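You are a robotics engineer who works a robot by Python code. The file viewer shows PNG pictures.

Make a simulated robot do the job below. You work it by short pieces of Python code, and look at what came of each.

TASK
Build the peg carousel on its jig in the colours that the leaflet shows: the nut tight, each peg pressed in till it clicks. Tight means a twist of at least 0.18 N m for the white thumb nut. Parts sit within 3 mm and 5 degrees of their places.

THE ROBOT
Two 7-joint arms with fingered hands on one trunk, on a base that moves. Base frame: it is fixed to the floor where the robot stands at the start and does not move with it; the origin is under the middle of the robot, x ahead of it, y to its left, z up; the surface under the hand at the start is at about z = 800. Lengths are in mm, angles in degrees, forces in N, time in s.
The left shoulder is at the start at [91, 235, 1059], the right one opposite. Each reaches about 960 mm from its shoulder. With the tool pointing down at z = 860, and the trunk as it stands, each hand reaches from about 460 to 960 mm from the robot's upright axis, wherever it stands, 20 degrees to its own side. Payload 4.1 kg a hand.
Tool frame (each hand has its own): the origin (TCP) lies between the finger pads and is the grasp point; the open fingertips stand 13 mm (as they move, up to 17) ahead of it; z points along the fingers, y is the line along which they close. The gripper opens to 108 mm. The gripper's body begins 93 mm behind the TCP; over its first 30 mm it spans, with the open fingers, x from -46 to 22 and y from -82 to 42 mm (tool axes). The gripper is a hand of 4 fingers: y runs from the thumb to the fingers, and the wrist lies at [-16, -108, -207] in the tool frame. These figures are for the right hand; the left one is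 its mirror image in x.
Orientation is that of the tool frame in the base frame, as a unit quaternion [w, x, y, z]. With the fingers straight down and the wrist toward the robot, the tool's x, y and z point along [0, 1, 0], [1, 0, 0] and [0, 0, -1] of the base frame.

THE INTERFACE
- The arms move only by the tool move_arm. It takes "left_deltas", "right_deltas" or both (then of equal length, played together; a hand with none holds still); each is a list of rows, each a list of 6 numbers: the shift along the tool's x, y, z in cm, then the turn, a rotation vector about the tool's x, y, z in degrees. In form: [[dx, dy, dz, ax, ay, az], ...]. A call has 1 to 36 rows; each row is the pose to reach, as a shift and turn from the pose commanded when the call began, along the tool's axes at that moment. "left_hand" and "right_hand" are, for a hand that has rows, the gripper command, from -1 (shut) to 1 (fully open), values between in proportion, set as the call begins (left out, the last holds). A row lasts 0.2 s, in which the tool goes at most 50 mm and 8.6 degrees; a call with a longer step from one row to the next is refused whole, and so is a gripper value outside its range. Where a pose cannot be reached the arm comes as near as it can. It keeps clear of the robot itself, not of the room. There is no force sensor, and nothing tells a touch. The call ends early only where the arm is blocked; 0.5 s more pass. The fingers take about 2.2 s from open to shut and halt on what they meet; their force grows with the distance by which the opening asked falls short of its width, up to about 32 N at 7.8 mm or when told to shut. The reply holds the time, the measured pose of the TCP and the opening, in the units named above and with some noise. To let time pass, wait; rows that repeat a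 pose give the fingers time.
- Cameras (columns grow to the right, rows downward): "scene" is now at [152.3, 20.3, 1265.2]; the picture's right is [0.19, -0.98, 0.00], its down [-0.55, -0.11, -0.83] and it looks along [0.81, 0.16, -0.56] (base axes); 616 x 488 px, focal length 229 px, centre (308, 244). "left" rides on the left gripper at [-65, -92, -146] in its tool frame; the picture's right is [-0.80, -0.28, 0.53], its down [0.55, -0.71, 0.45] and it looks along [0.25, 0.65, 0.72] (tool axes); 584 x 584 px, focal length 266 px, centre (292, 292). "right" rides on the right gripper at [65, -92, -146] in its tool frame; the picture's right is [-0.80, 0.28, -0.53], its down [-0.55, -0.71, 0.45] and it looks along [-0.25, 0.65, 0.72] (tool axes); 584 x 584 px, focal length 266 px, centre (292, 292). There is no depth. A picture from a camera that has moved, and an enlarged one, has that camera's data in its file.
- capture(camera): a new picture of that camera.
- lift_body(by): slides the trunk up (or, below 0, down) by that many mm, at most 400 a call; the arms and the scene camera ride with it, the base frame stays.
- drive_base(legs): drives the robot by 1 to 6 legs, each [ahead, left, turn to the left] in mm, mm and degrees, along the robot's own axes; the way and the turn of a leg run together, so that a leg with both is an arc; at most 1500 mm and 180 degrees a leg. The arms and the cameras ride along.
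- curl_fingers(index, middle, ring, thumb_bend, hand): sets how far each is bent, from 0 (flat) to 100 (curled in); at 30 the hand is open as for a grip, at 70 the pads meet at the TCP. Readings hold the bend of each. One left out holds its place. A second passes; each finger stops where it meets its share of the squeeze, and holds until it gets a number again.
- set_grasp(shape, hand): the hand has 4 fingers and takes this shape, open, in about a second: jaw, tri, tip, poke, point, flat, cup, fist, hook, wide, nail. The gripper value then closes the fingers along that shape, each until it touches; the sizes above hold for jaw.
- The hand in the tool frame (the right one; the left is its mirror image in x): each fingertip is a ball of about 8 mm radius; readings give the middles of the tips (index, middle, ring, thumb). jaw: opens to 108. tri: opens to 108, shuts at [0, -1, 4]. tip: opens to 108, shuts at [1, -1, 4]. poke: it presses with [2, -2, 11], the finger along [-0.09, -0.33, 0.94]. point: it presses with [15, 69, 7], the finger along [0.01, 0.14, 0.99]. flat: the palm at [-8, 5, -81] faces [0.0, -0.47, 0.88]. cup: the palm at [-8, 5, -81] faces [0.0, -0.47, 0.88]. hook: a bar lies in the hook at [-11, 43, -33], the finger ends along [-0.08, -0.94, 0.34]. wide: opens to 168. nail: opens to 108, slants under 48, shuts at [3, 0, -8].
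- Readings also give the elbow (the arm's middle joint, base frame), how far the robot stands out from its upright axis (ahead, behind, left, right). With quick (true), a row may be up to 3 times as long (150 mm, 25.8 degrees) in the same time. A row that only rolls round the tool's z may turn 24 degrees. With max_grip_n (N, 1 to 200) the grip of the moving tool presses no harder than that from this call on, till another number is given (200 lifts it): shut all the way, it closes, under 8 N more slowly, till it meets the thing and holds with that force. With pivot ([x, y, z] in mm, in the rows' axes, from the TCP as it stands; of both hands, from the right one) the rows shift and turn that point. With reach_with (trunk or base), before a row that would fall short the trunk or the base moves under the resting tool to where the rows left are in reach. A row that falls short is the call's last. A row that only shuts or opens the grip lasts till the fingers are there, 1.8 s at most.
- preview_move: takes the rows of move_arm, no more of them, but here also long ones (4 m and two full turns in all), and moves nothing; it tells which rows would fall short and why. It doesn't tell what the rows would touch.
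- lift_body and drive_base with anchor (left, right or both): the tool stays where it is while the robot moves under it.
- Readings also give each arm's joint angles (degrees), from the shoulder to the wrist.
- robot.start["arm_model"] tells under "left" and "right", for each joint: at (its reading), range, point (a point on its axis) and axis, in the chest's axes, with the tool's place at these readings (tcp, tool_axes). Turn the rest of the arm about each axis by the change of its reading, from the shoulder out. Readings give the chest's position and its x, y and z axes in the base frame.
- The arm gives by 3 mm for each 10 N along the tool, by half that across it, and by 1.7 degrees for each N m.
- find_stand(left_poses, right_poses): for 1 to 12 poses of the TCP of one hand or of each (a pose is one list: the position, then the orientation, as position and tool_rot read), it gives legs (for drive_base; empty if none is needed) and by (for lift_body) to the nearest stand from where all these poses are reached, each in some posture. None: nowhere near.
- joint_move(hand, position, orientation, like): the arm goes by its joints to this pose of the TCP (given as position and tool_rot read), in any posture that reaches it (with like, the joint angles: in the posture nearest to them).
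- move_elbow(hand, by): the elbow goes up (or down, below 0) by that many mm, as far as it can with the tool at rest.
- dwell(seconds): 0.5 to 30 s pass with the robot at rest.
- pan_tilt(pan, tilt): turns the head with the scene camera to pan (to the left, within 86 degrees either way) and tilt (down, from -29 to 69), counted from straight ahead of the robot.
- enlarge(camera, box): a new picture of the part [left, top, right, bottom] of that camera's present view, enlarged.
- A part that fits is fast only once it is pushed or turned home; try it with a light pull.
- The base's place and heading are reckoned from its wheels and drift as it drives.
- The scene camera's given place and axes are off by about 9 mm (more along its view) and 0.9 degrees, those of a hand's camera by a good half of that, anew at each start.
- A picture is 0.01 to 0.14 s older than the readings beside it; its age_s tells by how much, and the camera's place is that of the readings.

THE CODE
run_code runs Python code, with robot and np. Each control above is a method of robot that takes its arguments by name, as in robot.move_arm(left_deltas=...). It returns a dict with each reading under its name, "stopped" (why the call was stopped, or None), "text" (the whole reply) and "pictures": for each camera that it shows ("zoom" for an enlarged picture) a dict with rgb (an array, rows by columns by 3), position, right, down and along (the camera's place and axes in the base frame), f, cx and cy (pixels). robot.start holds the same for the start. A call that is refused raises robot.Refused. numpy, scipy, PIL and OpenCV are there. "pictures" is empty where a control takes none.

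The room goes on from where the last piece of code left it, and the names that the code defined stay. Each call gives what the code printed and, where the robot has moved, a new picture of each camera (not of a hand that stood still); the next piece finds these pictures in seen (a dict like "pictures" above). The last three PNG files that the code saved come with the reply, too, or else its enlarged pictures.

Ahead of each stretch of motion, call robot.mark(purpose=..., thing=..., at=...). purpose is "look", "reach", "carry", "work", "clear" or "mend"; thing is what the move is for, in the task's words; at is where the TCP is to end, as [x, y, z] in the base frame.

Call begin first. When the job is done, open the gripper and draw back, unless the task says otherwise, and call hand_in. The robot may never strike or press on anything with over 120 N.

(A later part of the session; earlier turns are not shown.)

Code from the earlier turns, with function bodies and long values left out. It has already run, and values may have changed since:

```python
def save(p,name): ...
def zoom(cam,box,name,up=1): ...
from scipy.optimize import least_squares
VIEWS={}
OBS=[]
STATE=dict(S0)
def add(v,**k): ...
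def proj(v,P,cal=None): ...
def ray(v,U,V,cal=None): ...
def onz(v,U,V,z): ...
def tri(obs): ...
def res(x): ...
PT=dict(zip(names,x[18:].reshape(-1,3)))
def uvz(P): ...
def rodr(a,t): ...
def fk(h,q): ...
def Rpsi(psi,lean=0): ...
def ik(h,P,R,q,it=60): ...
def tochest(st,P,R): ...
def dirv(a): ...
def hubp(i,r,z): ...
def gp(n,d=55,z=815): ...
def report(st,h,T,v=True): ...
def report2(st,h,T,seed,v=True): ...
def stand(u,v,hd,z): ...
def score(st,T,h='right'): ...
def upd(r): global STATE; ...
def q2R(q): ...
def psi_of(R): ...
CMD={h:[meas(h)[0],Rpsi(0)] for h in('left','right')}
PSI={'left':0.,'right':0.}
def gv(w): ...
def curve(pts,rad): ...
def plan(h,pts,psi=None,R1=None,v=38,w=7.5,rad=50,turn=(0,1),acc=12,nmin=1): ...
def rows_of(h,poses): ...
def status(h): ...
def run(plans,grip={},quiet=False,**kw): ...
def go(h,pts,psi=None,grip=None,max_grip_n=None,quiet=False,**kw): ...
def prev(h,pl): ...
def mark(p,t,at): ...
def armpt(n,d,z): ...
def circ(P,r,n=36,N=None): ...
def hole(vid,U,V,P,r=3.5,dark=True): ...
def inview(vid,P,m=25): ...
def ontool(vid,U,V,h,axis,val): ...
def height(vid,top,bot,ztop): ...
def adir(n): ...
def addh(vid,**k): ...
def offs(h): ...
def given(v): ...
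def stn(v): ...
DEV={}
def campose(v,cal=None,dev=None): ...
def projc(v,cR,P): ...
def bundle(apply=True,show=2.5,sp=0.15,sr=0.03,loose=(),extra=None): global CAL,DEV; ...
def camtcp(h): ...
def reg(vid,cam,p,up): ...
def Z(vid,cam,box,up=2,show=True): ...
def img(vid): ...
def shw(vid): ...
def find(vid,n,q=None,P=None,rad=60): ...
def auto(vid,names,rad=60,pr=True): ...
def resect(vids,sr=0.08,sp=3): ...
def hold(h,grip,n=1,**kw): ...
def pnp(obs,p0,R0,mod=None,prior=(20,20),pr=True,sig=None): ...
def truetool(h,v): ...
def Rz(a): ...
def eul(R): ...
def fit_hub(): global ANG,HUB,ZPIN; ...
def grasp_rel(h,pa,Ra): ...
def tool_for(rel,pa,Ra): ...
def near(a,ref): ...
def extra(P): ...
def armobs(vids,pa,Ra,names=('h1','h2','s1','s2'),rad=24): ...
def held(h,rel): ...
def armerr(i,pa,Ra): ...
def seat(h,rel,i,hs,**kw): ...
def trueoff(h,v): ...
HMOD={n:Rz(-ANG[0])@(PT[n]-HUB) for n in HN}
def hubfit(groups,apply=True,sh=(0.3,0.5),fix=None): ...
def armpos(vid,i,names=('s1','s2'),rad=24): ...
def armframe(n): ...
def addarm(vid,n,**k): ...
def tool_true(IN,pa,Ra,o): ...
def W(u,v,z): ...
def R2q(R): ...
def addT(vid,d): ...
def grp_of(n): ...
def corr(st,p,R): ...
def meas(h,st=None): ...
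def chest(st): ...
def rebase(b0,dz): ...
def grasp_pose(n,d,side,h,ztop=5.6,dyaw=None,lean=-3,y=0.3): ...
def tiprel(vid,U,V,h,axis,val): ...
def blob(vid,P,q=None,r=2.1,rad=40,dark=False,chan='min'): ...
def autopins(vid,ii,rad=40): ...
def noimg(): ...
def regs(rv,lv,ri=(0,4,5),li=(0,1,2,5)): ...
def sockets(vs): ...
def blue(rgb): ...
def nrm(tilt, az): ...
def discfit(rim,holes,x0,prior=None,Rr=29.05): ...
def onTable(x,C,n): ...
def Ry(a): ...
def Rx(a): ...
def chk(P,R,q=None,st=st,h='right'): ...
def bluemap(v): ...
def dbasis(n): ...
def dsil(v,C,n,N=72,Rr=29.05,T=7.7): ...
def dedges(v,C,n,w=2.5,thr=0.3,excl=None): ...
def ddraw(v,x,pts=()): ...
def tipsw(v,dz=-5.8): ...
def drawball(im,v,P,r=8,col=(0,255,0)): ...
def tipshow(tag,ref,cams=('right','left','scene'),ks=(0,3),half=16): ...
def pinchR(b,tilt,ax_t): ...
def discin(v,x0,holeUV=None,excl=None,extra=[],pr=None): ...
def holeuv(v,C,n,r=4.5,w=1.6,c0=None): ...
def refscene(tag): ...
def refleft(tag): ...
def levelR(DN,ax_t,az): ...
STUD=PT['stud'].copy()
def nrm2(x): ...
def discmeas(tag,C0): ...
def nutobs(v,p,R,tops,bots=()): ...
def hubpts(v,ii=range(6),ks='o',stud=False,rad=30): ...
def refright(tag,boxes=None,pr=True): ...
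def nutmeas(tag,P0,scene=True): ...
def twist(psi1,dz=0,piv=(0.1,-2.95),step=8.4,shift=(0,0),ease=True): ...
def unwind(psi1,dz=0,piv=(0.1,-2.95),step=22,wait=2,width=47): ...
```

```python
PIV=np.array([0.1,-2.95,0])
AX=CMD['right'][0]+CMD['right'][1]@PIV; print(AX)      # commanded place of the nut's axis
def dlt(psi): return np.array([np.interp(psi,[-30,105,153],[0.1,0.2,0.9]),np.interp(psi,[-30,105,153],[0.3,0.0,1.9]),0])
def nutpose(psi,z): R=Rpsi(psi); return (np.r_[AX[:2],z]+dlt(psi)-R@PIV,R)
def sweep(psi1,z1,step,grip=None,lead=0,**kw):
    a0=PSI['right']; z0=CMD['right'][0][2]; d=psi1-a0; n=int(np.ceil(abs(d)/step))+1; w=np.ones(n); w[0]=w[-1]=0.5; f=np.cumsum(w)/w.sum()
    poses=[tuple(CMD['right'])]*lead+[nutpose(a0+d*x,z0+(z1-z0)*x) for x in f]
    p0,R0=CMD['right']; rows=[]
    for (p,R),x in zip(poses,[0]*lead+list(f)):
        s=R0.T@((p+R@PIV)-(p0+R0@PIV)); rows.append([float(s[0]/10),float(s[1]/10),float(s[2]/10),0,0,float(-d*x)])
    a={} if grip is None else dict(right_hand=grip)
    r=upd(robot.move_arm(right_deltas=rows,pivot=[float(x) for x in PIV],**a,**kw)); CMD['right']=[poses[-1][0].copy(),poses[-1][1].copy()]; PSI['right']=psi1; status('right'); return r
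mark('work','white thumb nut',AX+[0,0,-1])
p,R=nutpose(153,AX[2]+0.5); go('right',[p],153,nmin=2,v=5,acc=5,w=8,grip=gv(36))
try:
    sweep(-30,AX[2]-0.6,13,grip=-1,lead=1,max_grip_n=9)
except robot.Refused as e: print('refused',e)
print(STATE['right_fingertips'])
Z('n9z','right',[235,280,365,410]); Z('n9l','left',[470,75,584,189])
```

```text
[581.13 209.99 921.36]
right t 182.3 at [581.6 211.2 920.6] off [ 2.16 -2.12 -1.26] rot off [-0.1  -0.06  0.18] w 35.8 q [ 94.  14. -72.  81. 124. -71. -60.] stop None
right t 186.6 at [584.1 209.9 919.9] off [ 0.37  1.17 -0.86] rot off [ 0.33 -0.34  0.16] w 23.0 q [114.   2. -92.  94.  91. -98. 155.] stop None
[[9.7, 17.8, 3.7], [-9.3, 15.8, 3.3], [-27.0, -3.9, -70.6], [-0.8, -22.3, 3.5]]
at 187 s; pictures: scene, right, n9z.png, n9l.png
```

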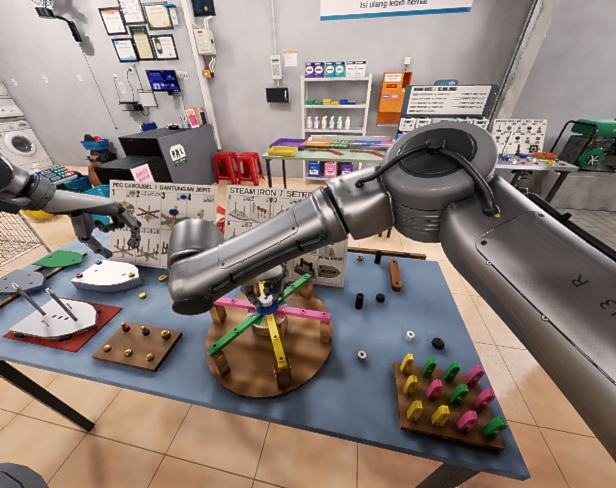

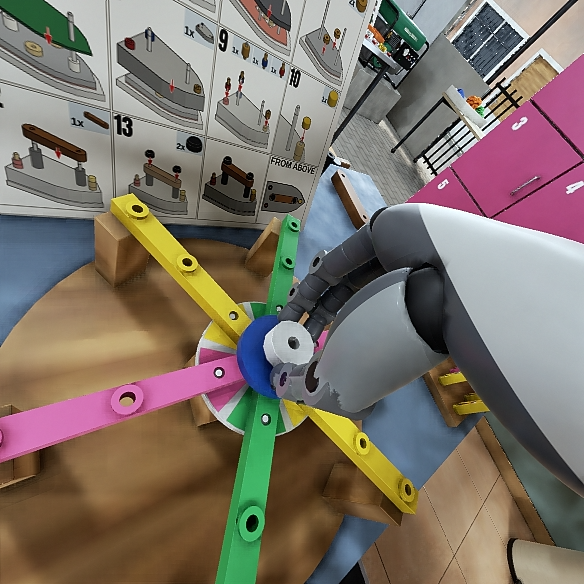

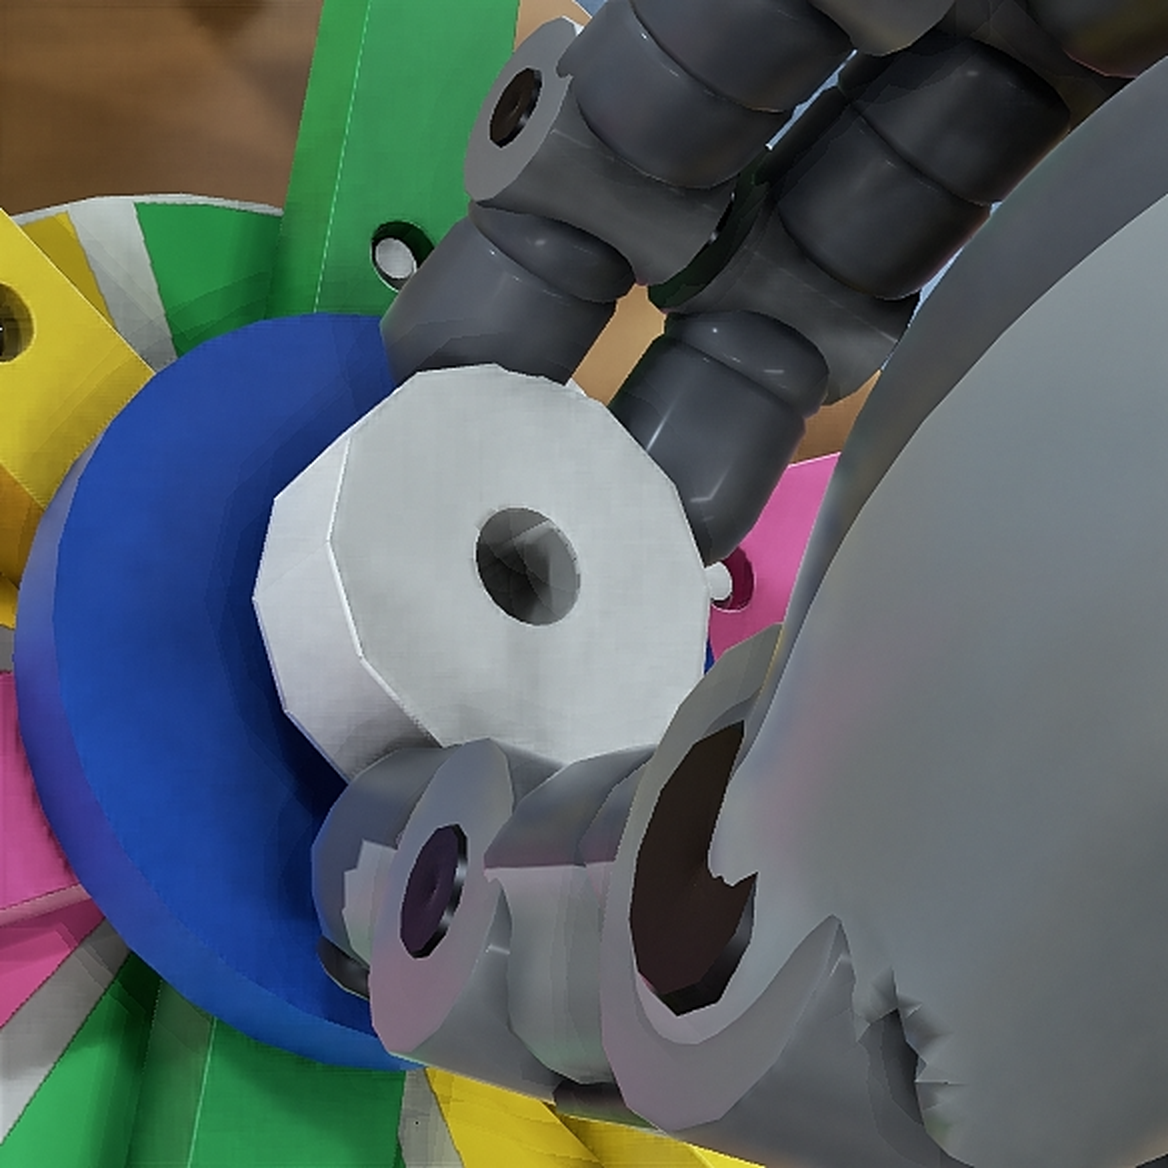

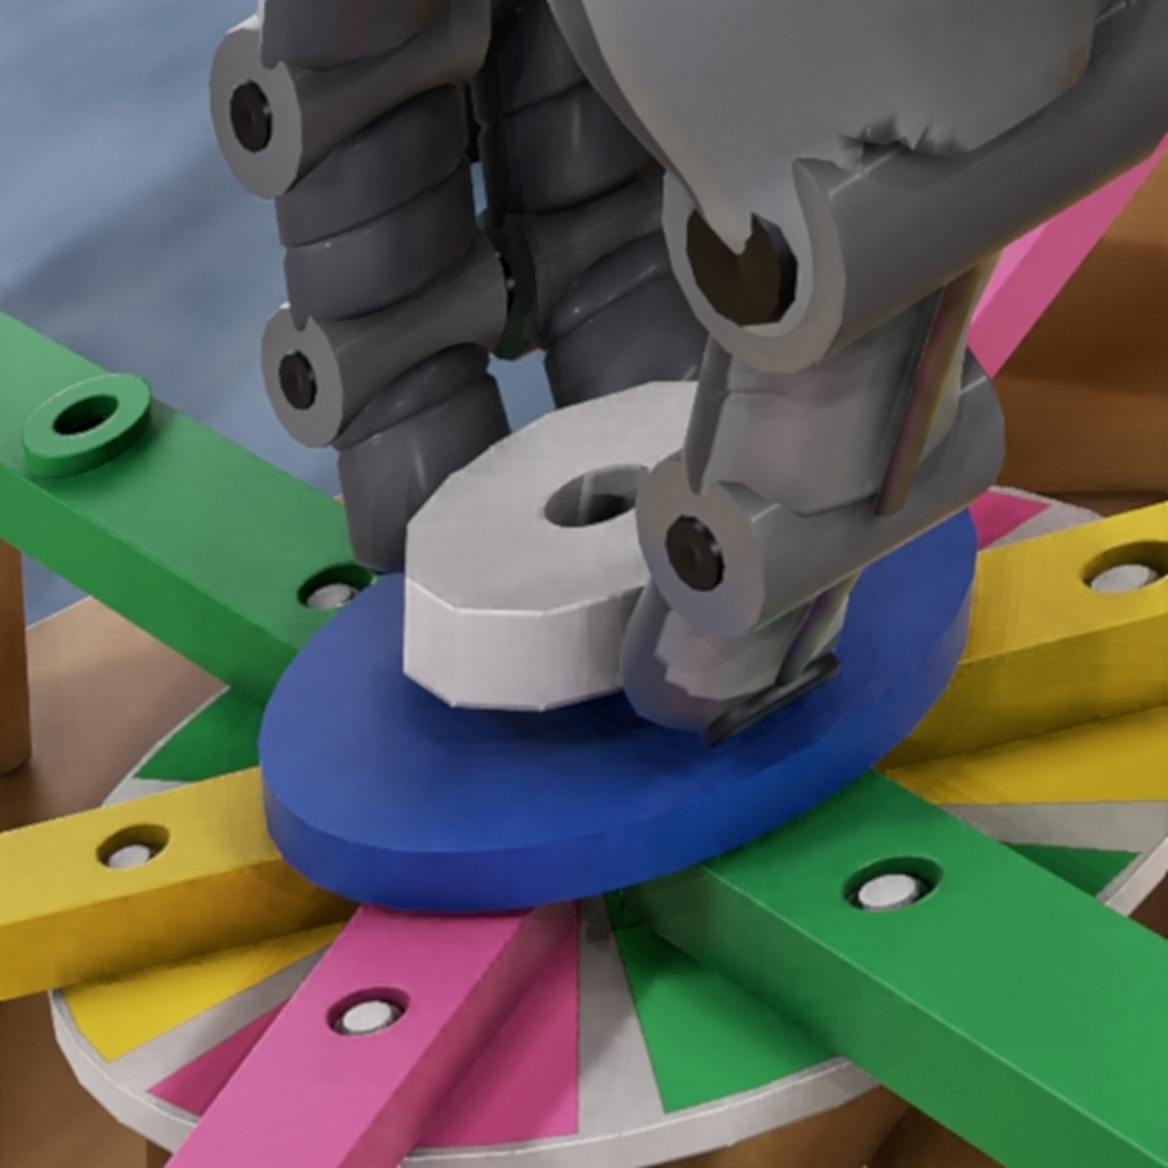

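```python
def dlt(psi): return np.array([np.interp(psi,[-30,105,153],[-0.9,0.1,0.6]),np.interp(psi,[-30,105,153],[0.0,0.2,2.3]),0])
def back(z,psi=153):
    mark('work','white thumb nut',np.r_[AX[:2],z]); return sweep(psi,z,20,grip=gv(45),lead=1,max_grip_n=200)
def nutgap(tag,P0):
    """nut's top over the disc's top, from the scene and right cameras against the hub pins"""
    C=nutmeas(tag,P0); noimg(); return C
back(AX[2]-0.6)
C=nutgap('n10',STUD+[0,0,9.7]); shw('n10z'); shw('n10s')
```

```text
right t 190.6 at [579.8 214.3 918. ] off [ 0.66  0.58 -2.76] rot off [-0.12  0.2   0.18] w 46.5 q [ 94.  14. -73.  80. 125. -70. -61.] stop None
dev [-2.4  -0.73 -0.08 -0.01  0.07 -0.24] rms px 2.3313968600832076 n 20
true off [-1.5   0.04 -2.79]
dev [-0.17  1.62  0.07  0.01  0.01 -0.17] rms px 1.3553233900993034 n 9
[(array([538.71, 600.53]), np.float64(4.354513272924454), np.float64(0.004100982266003417)), (array([576.97, 458.32]), np.float64(4.29548353332574), np.float64(0.00771832274017159))]
two views top-stud [ 0.08  0.05 10.34] in hand [-0.09 -4.65 -8.94]
at 191 s; pictures: scene, right, none.png, n10z.png, n10s.png
```

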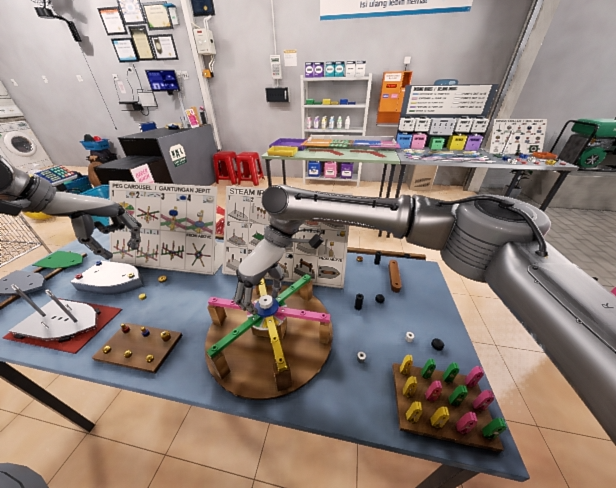

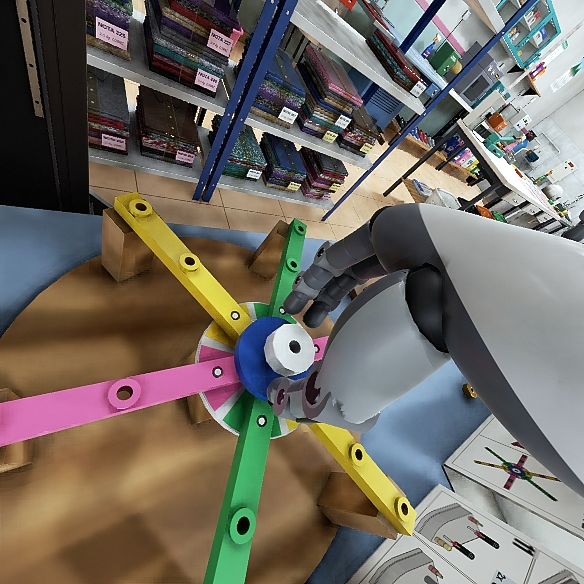

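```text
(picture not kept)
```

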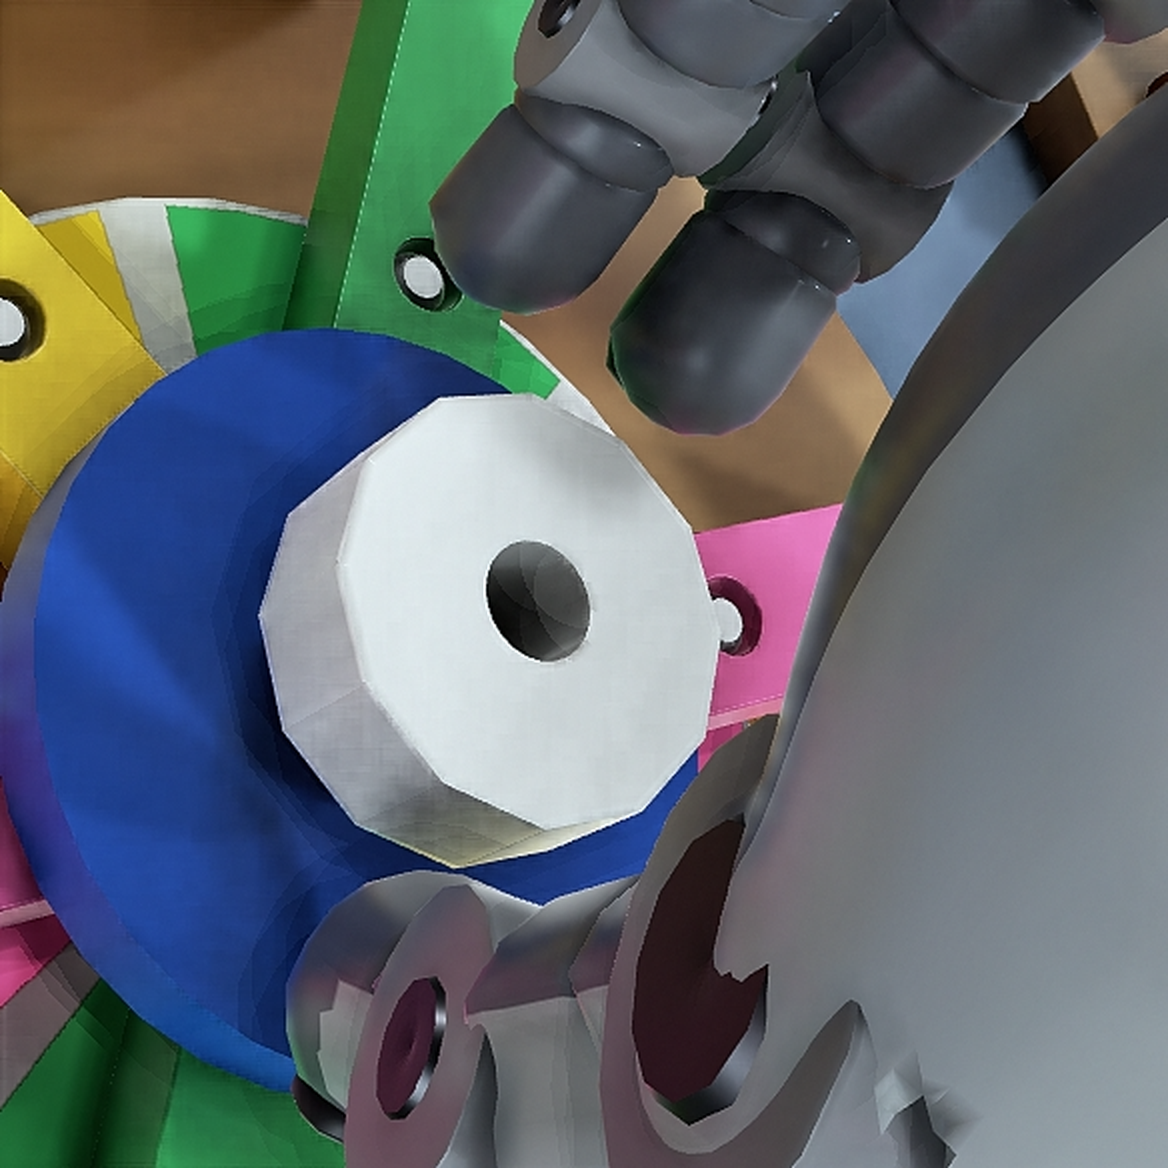

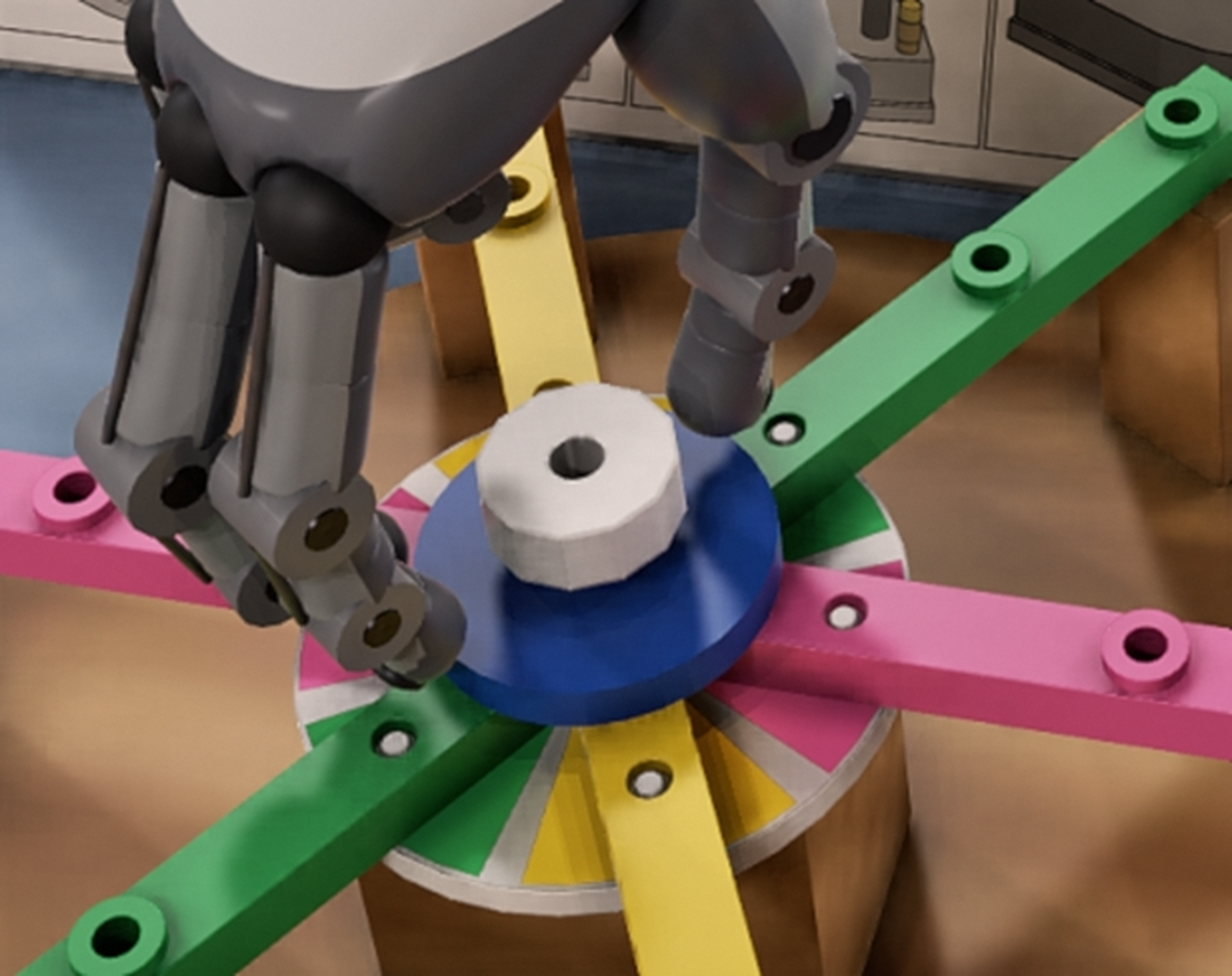

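```python
def pinres(vids,sr=0.12,sp=4):
    v0=VIEWS[vids[0]]; key=stn(v0); O=[o for o in OBS if o[0] in vids and o[1] in HMOD]
    def res(d):
        cR=campose(v0,None,{key:d}); return np.r_[np.concatenate([(projc(VIEWS[o[0]],cR,PT[o[1]])-o[2:])/0.5 for o in O]),d[:3]/sp,d[3:5]/sr,d[5]/2]
    s=least_squares(res,np.zeros(6),loss='soft_l1',f_scale=2); DEV[key]=s.x; return s.x.round(2),len(set(o[1] for o in O)),round(float(np.sqrt(np.mean(s.fun[:-6]**2))*0.5),2)
def nuth(tag,P0):
    a_=pinres([tag+'r_%d'%j for j in range(5)]); h=find(tag+'z','x',P=P0,rad=60); h=hole(tag+'z',*h[0],P0,r=4.32); h=hole(tag+'z',*h[0],P0,r=4.32)
    c,d=ray(tag+'z',*h[0]); C=c+d*((STUD-c)[:2]@d[:2])/(d[:2]@d[:2]); p,R=truetool('right',tag+'z')
    print(tag,a_,'top-stud',C-STUD,'in hand',R.T@(C-p)); return C
for t in ('n6','n7','n8','n10'): nuth(t,STUD+[0,0,10.5])
```

```text
n6 (array([-0.98,  2.09, -1.65,  0.06,  0.01, -0.16]), 4, 0.24) top-stud [-0.07  0.03 11.04] in hand [ 0.11 -3.01 -7.81]
n7 (array([ 0.84,  0.64, -1.25,  0.08, -0.42, -0.3 ]), 5, 0.35) top-stud [ 0.2   0.09 10.68] in hand [ 0.78 -3.62 -8.38]
n8 (array([-2.23, -0.12, -1.22, -0.02, -0.03, -0.6 ]), 3, 0.13) top-stud [ 0.    0.   10.65] in hand [-2.16 -3.19 -8.79]
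n10 (array([-3.11, -1.04, -0.42,  0.04,  0.  , -0.49]), 5, 0.12) top-stud [ 0.    0.   10.12] in hand [-0.03 -4.72 -9.03]
at 191 s; pictures: none, as the robot has not moved
```

```python
def dlt(psi): return np.array([np.interp(psi,[-30,105,153,183],[-0.6,0.4,1.8,2.0]),np.interp(psi,[-30,105,153,183],[0.0,0.2,1.6,1.6]),0])
def stroke(z1,F=9,psi1=-30,step=14):
    mark('work','white thumb nut',np.r_[AX[:2],z1]); return sweep(psi1,z1,step,grip=-1,lead=1,max_grip_n=F)
def nutlook(tag,P0):
    vs=[]
    for j,bx in enumerate([[150,250,330,430],[200,290,380,470],[170,280,320,430],[220,280,370,430],[190,340,340,490]]):
        v=tag+'r_%d'%j; Z(v,'right',bx,show=False); hubpts(v,rad=44)
    Z(tag+'z','right',[235,280,365,410],show=False); return nuth(tag,P0)
zc=CMD['right'][0][2]
stroke(zc-1.2)
Z('n11l','left',[470,75,584,189]); nutlook('n11',STUD+[0,0,9.6]); shw('n11z')
prev('right',([nutpose(a_,zc-0.6) for a_ in range(-30,200,8)],0))
```

```text
right t 195.1 at [584.  207.8 917.9] off [ 0.97 -0.63 -1.66] rot off [-0.16  0.04  0.16] w 19.9 q [113.   2. -91.  94.  90. -98. 155.] stop None
n11 (array([ 0.18, -0.15, -0.99,  0.17, -0.25,  0.39]), 4, 0.2) top-stud [0.08 0.04 9.36] in hand [ 1.11 -4.8  -9.1 ]
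29 rows; right hand would fall short: row 24, 25, 26, 27, 28, 29 (row 24: the arm would meet the robot's body; short by 0.0 mm and 142.0 degrees; another posture of the arm reaches the last pose; with reach_with the robot looks for a place from which the rows are in reach)
right fingertips at the last pose, as now bent (base frame): [[569.0, 198.0, 913.0], [565.0, 217.0, 914.0], [578.0, 239.0, 989.0], [603.0, 219.0, 915.0]]
at 195 s; pictures: scene, right, n11l.png, n11z.png
```

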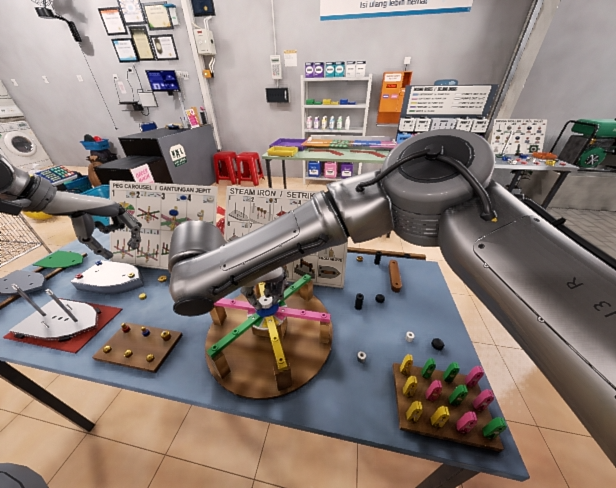

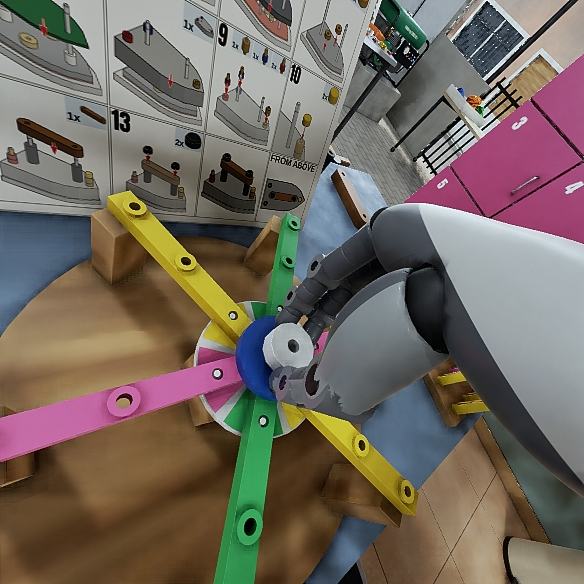

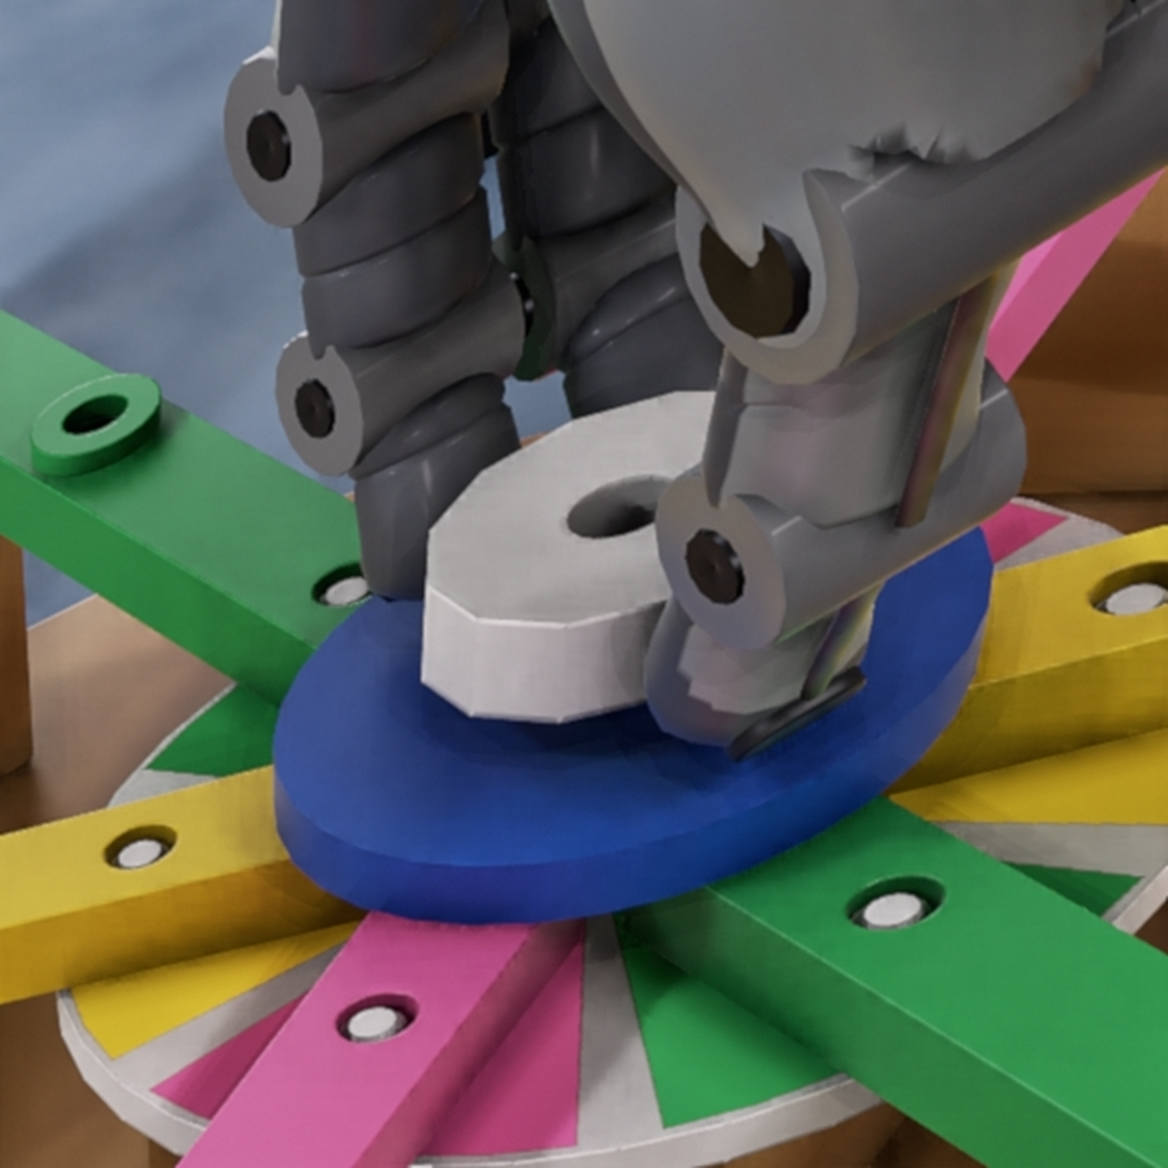

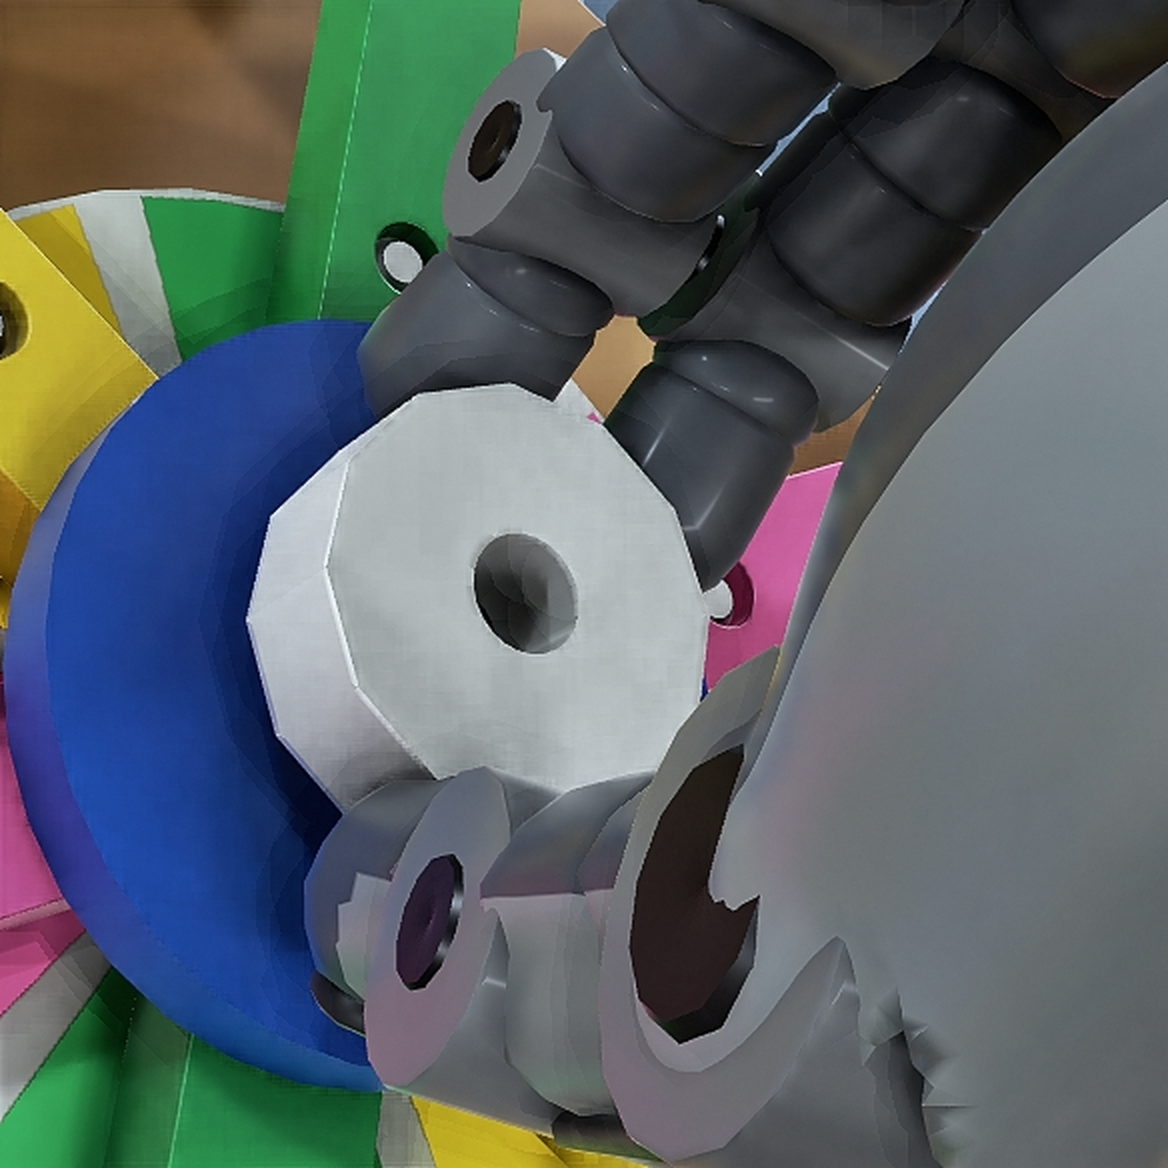

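```python
hN=9.35
for k in range(2):
    z=912.0+hN; back(z); C=nutlook('n12%d'%k,STUD+[0,0,hN]); stroke(z-1.3); hN-=0.63
    C=nutlook('n13%d'%k,STUD+[0,0,hN])
Z('n13l','left',[470,75,584,189]); shw('n131z')
```

```text
right t 199.2 at [579.8 214.7 919.1] off [-0.54  1.68 -2.25] rot off [0.17 0.37 0.03] w 44.6 q [ 94.  14. -72.  80. 125. -70. -61.] stop None
n120 (array([ 0.5 , -1.02, -0.29,  0.1 , -0.1 ,  0.49]), 5, 0.15) top-stud [0.01 0.01 9.41] in hand [ 0.64 -2.61 -7.08]
right t 203.7 at [581.2 208.1 918.1] off [-1.83 -0.33 -1.95] rot off [0. 0. 0.] w 22.9 q [ 112.    2.  -90.   94.   89. -100.  155.] stop None
n130 (array([ 2.45,  0.48, -0.9 ,  0.19, -0.47, -0.56]), 4, 0.16) top-stud [0.06 0.03 8.83] in hand [ 1.73 -3.26 -8.12]
right t 207.9 at [581.4 214.  918.4] off [ 1.06  0.98 -2.32] rot off [-0.06  0.1  -0.07] w 46.2 q [ 94.  14. -72.  81. 124. -70. -60.] stop None
n121 (array([-3.02, -2.25, -0.62,  0.08, -0.08, -0.56]), 5, 0.2) top-stud [0.04 0.02 8.79] in hand [-0.4  -2.35 -7.49]
right t 212.4 at [583.1 209.6 918.6] off [ 0.07  1.17 -0.82] rot off [ 0.17 -0.3   0.1 ] w 21.0 q [113.   2. -91.  94.  89. -99. 155.] stop None
n131 (array([ 2.08, -0.33, -1.76,  0.13, -0.14, -0.54]), 5, 0.22) top-stud [0.04 0.02 8.16] in hand [ 0.89 -3.64 -7.99]
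at 212 s; pictures: scene, n13l.png, n131z.png
```

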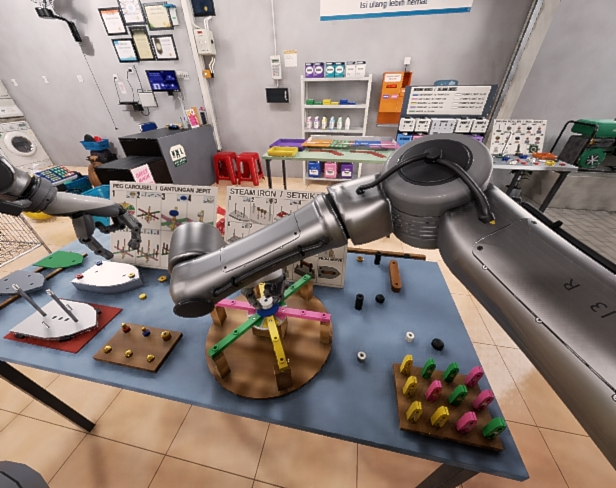

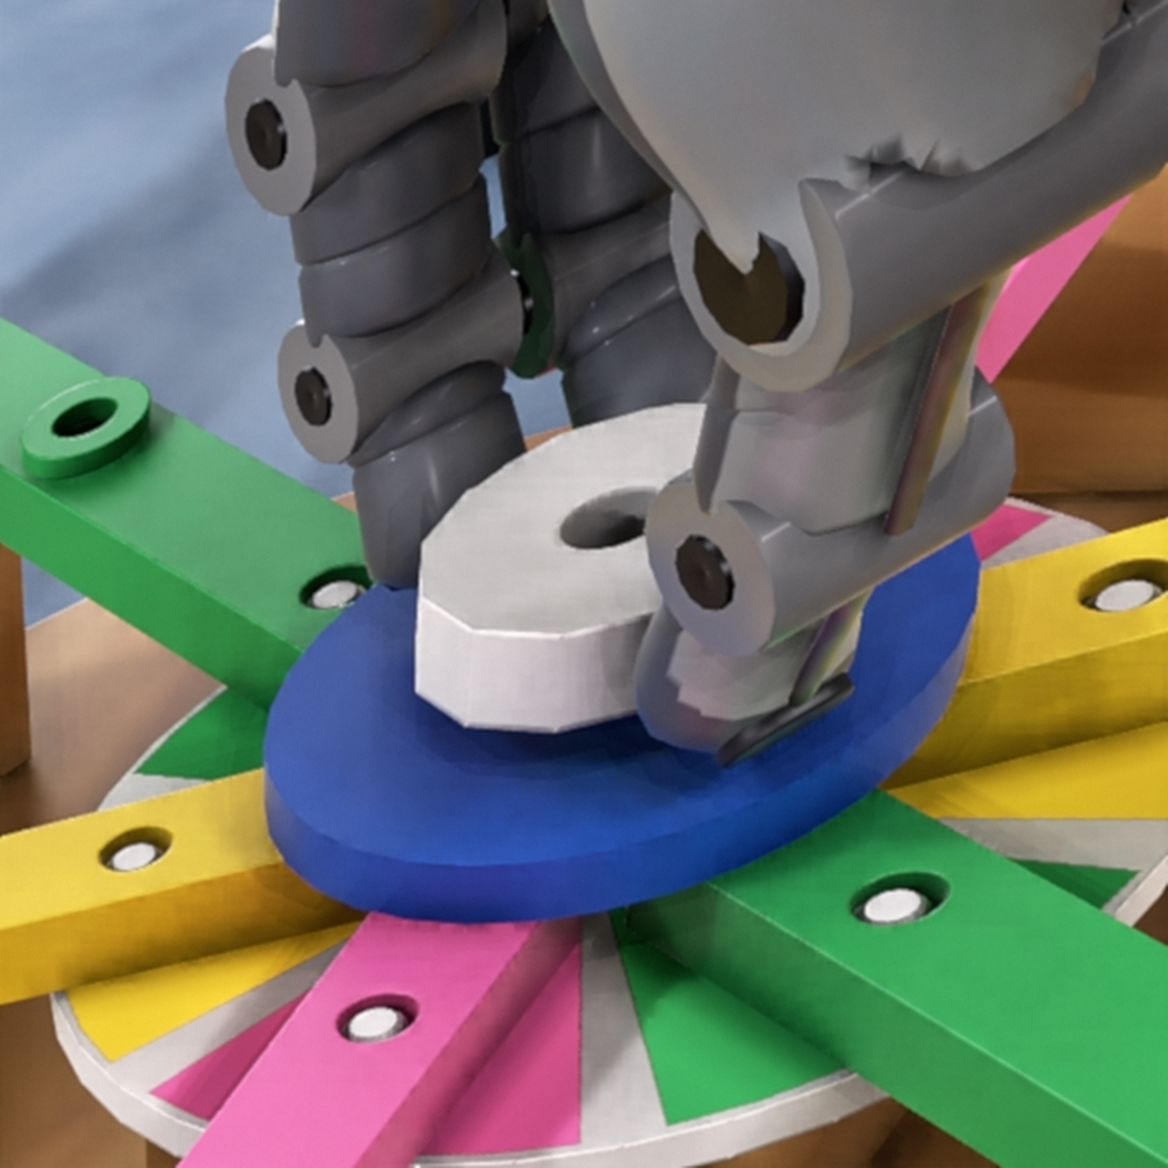

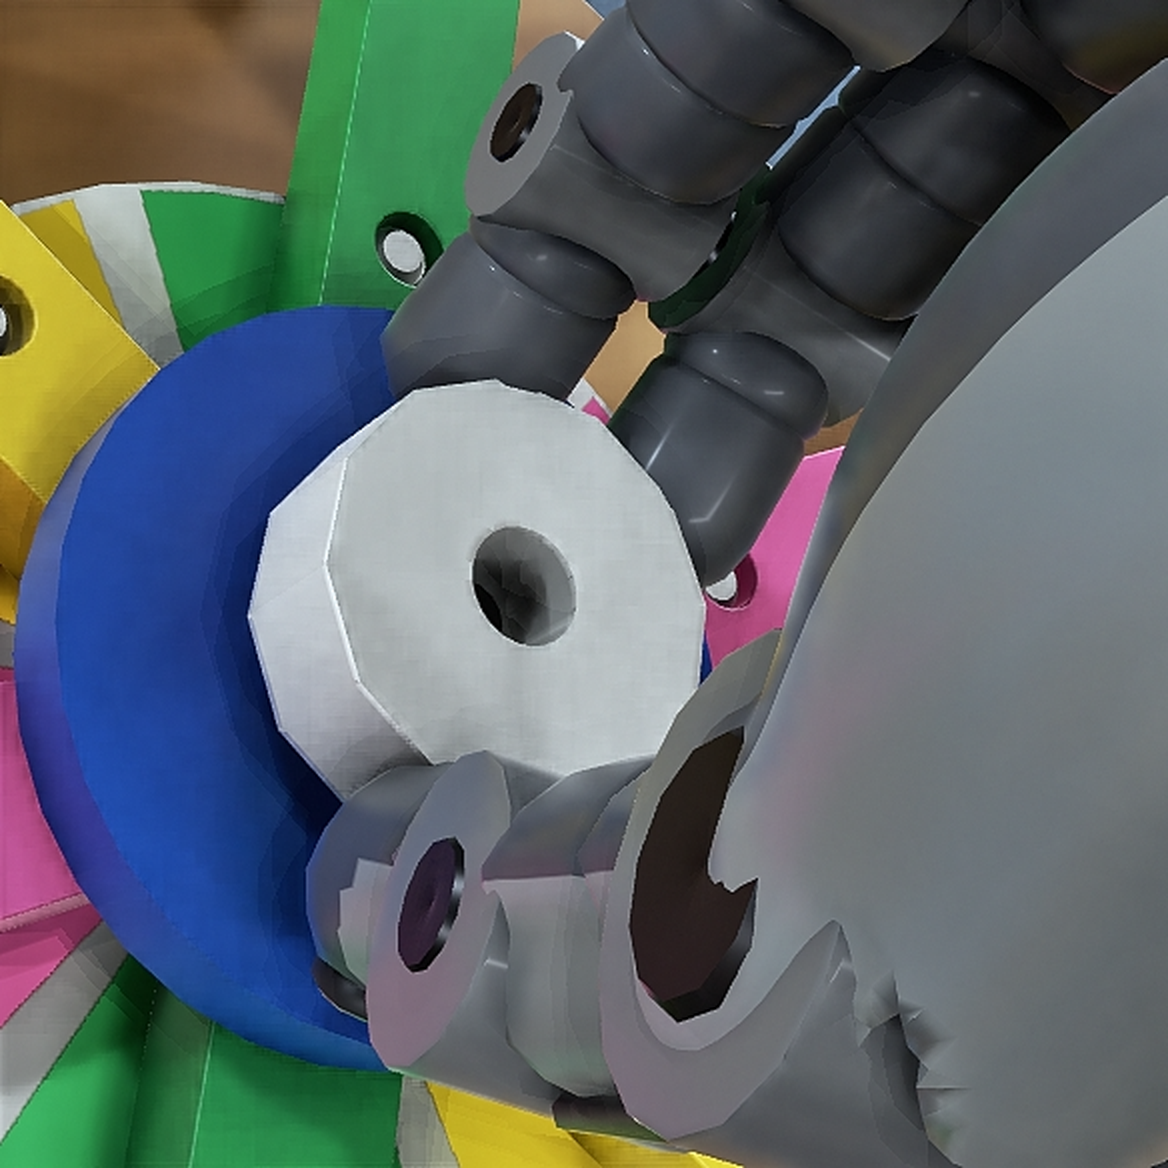

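```python
hN=8.15
for k in range(2):
    z=912.0+hN; back(z); C=nutlook('n14%d'%k,STUD+[0,0,hN]); stroke(z-1.3); hN-=0.63
    C=nutlook('n15%d'%k,STUD+[0,0,hN])
    if C[2]-STUD[2]>hN+0.3: print('lagging'); break
Z('n15l','left',[470,75,584,189]); shw('n15%dz'%k)
```

```text
right t 216.4 at [580.7 212.9 918.1] off [ 0.36 -0.12 -2.05] rot off [-0.06  0.1   0.09] w 43.4 q [ 94.  14. -72.  81. 124. -70. -60.] stop None
n140 (array([-1.98, -1.58, -0.97,  0.11,  0.04, -0.59]), 4, 0.12) top-stud [0.01 0.   8.19] in hand [-0.57 -2.09 -7.38]
right t 220.9 at [583.7 208.1 917.7] off [ 0.67 -0.33 -1.15] rot off [ 0.02 -0.26 -0.16] w 21.6 q [ 113.    2.  -90.   94.   89. -100.  155.] stop None
n150 (array([-2.67, -0.08, -1.9 ,  0.48, -1.6 , -0.56]), 5, 0.34) top-stud [0.07 0.04 7.57] in hand [ 1.61 -3.27 -7.83]
right t 225.0 at [580.4 212.9 917.2] off [ 0.06 -0.12 -2.32] rot off [ 0.14  0.22 -0.07] w 46.7 q [ 94.  14. -72.  80. 124. -70. -60.] stop None
n141 (array([-1.17, -0.96, -0.47,  0.16,  0.07, -0.49]), 4, 0.13) top-stud [-0.01 -0.01  7.56] in hand [ 0.13 -2.11 -7.04]
right t 229.5 at [582.2 208.6 916.5] off [-0.83  0.17 -1.72] rot off [ 0.39 -0.44 -0.25] w 22.3 q [113.   2. -91.  94.  89. -99. 156.] stop None
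n151 (array([ 0.82,  0.25, -1.2 ,  0.14, -0.72, -0.36]), 5, 0.22) top-stud [0.05 0.02 6.91] in hand [ 1.35 -3.39 -7.81]
at 229 s; pictures: scene, n15l.png, n151z.png
```

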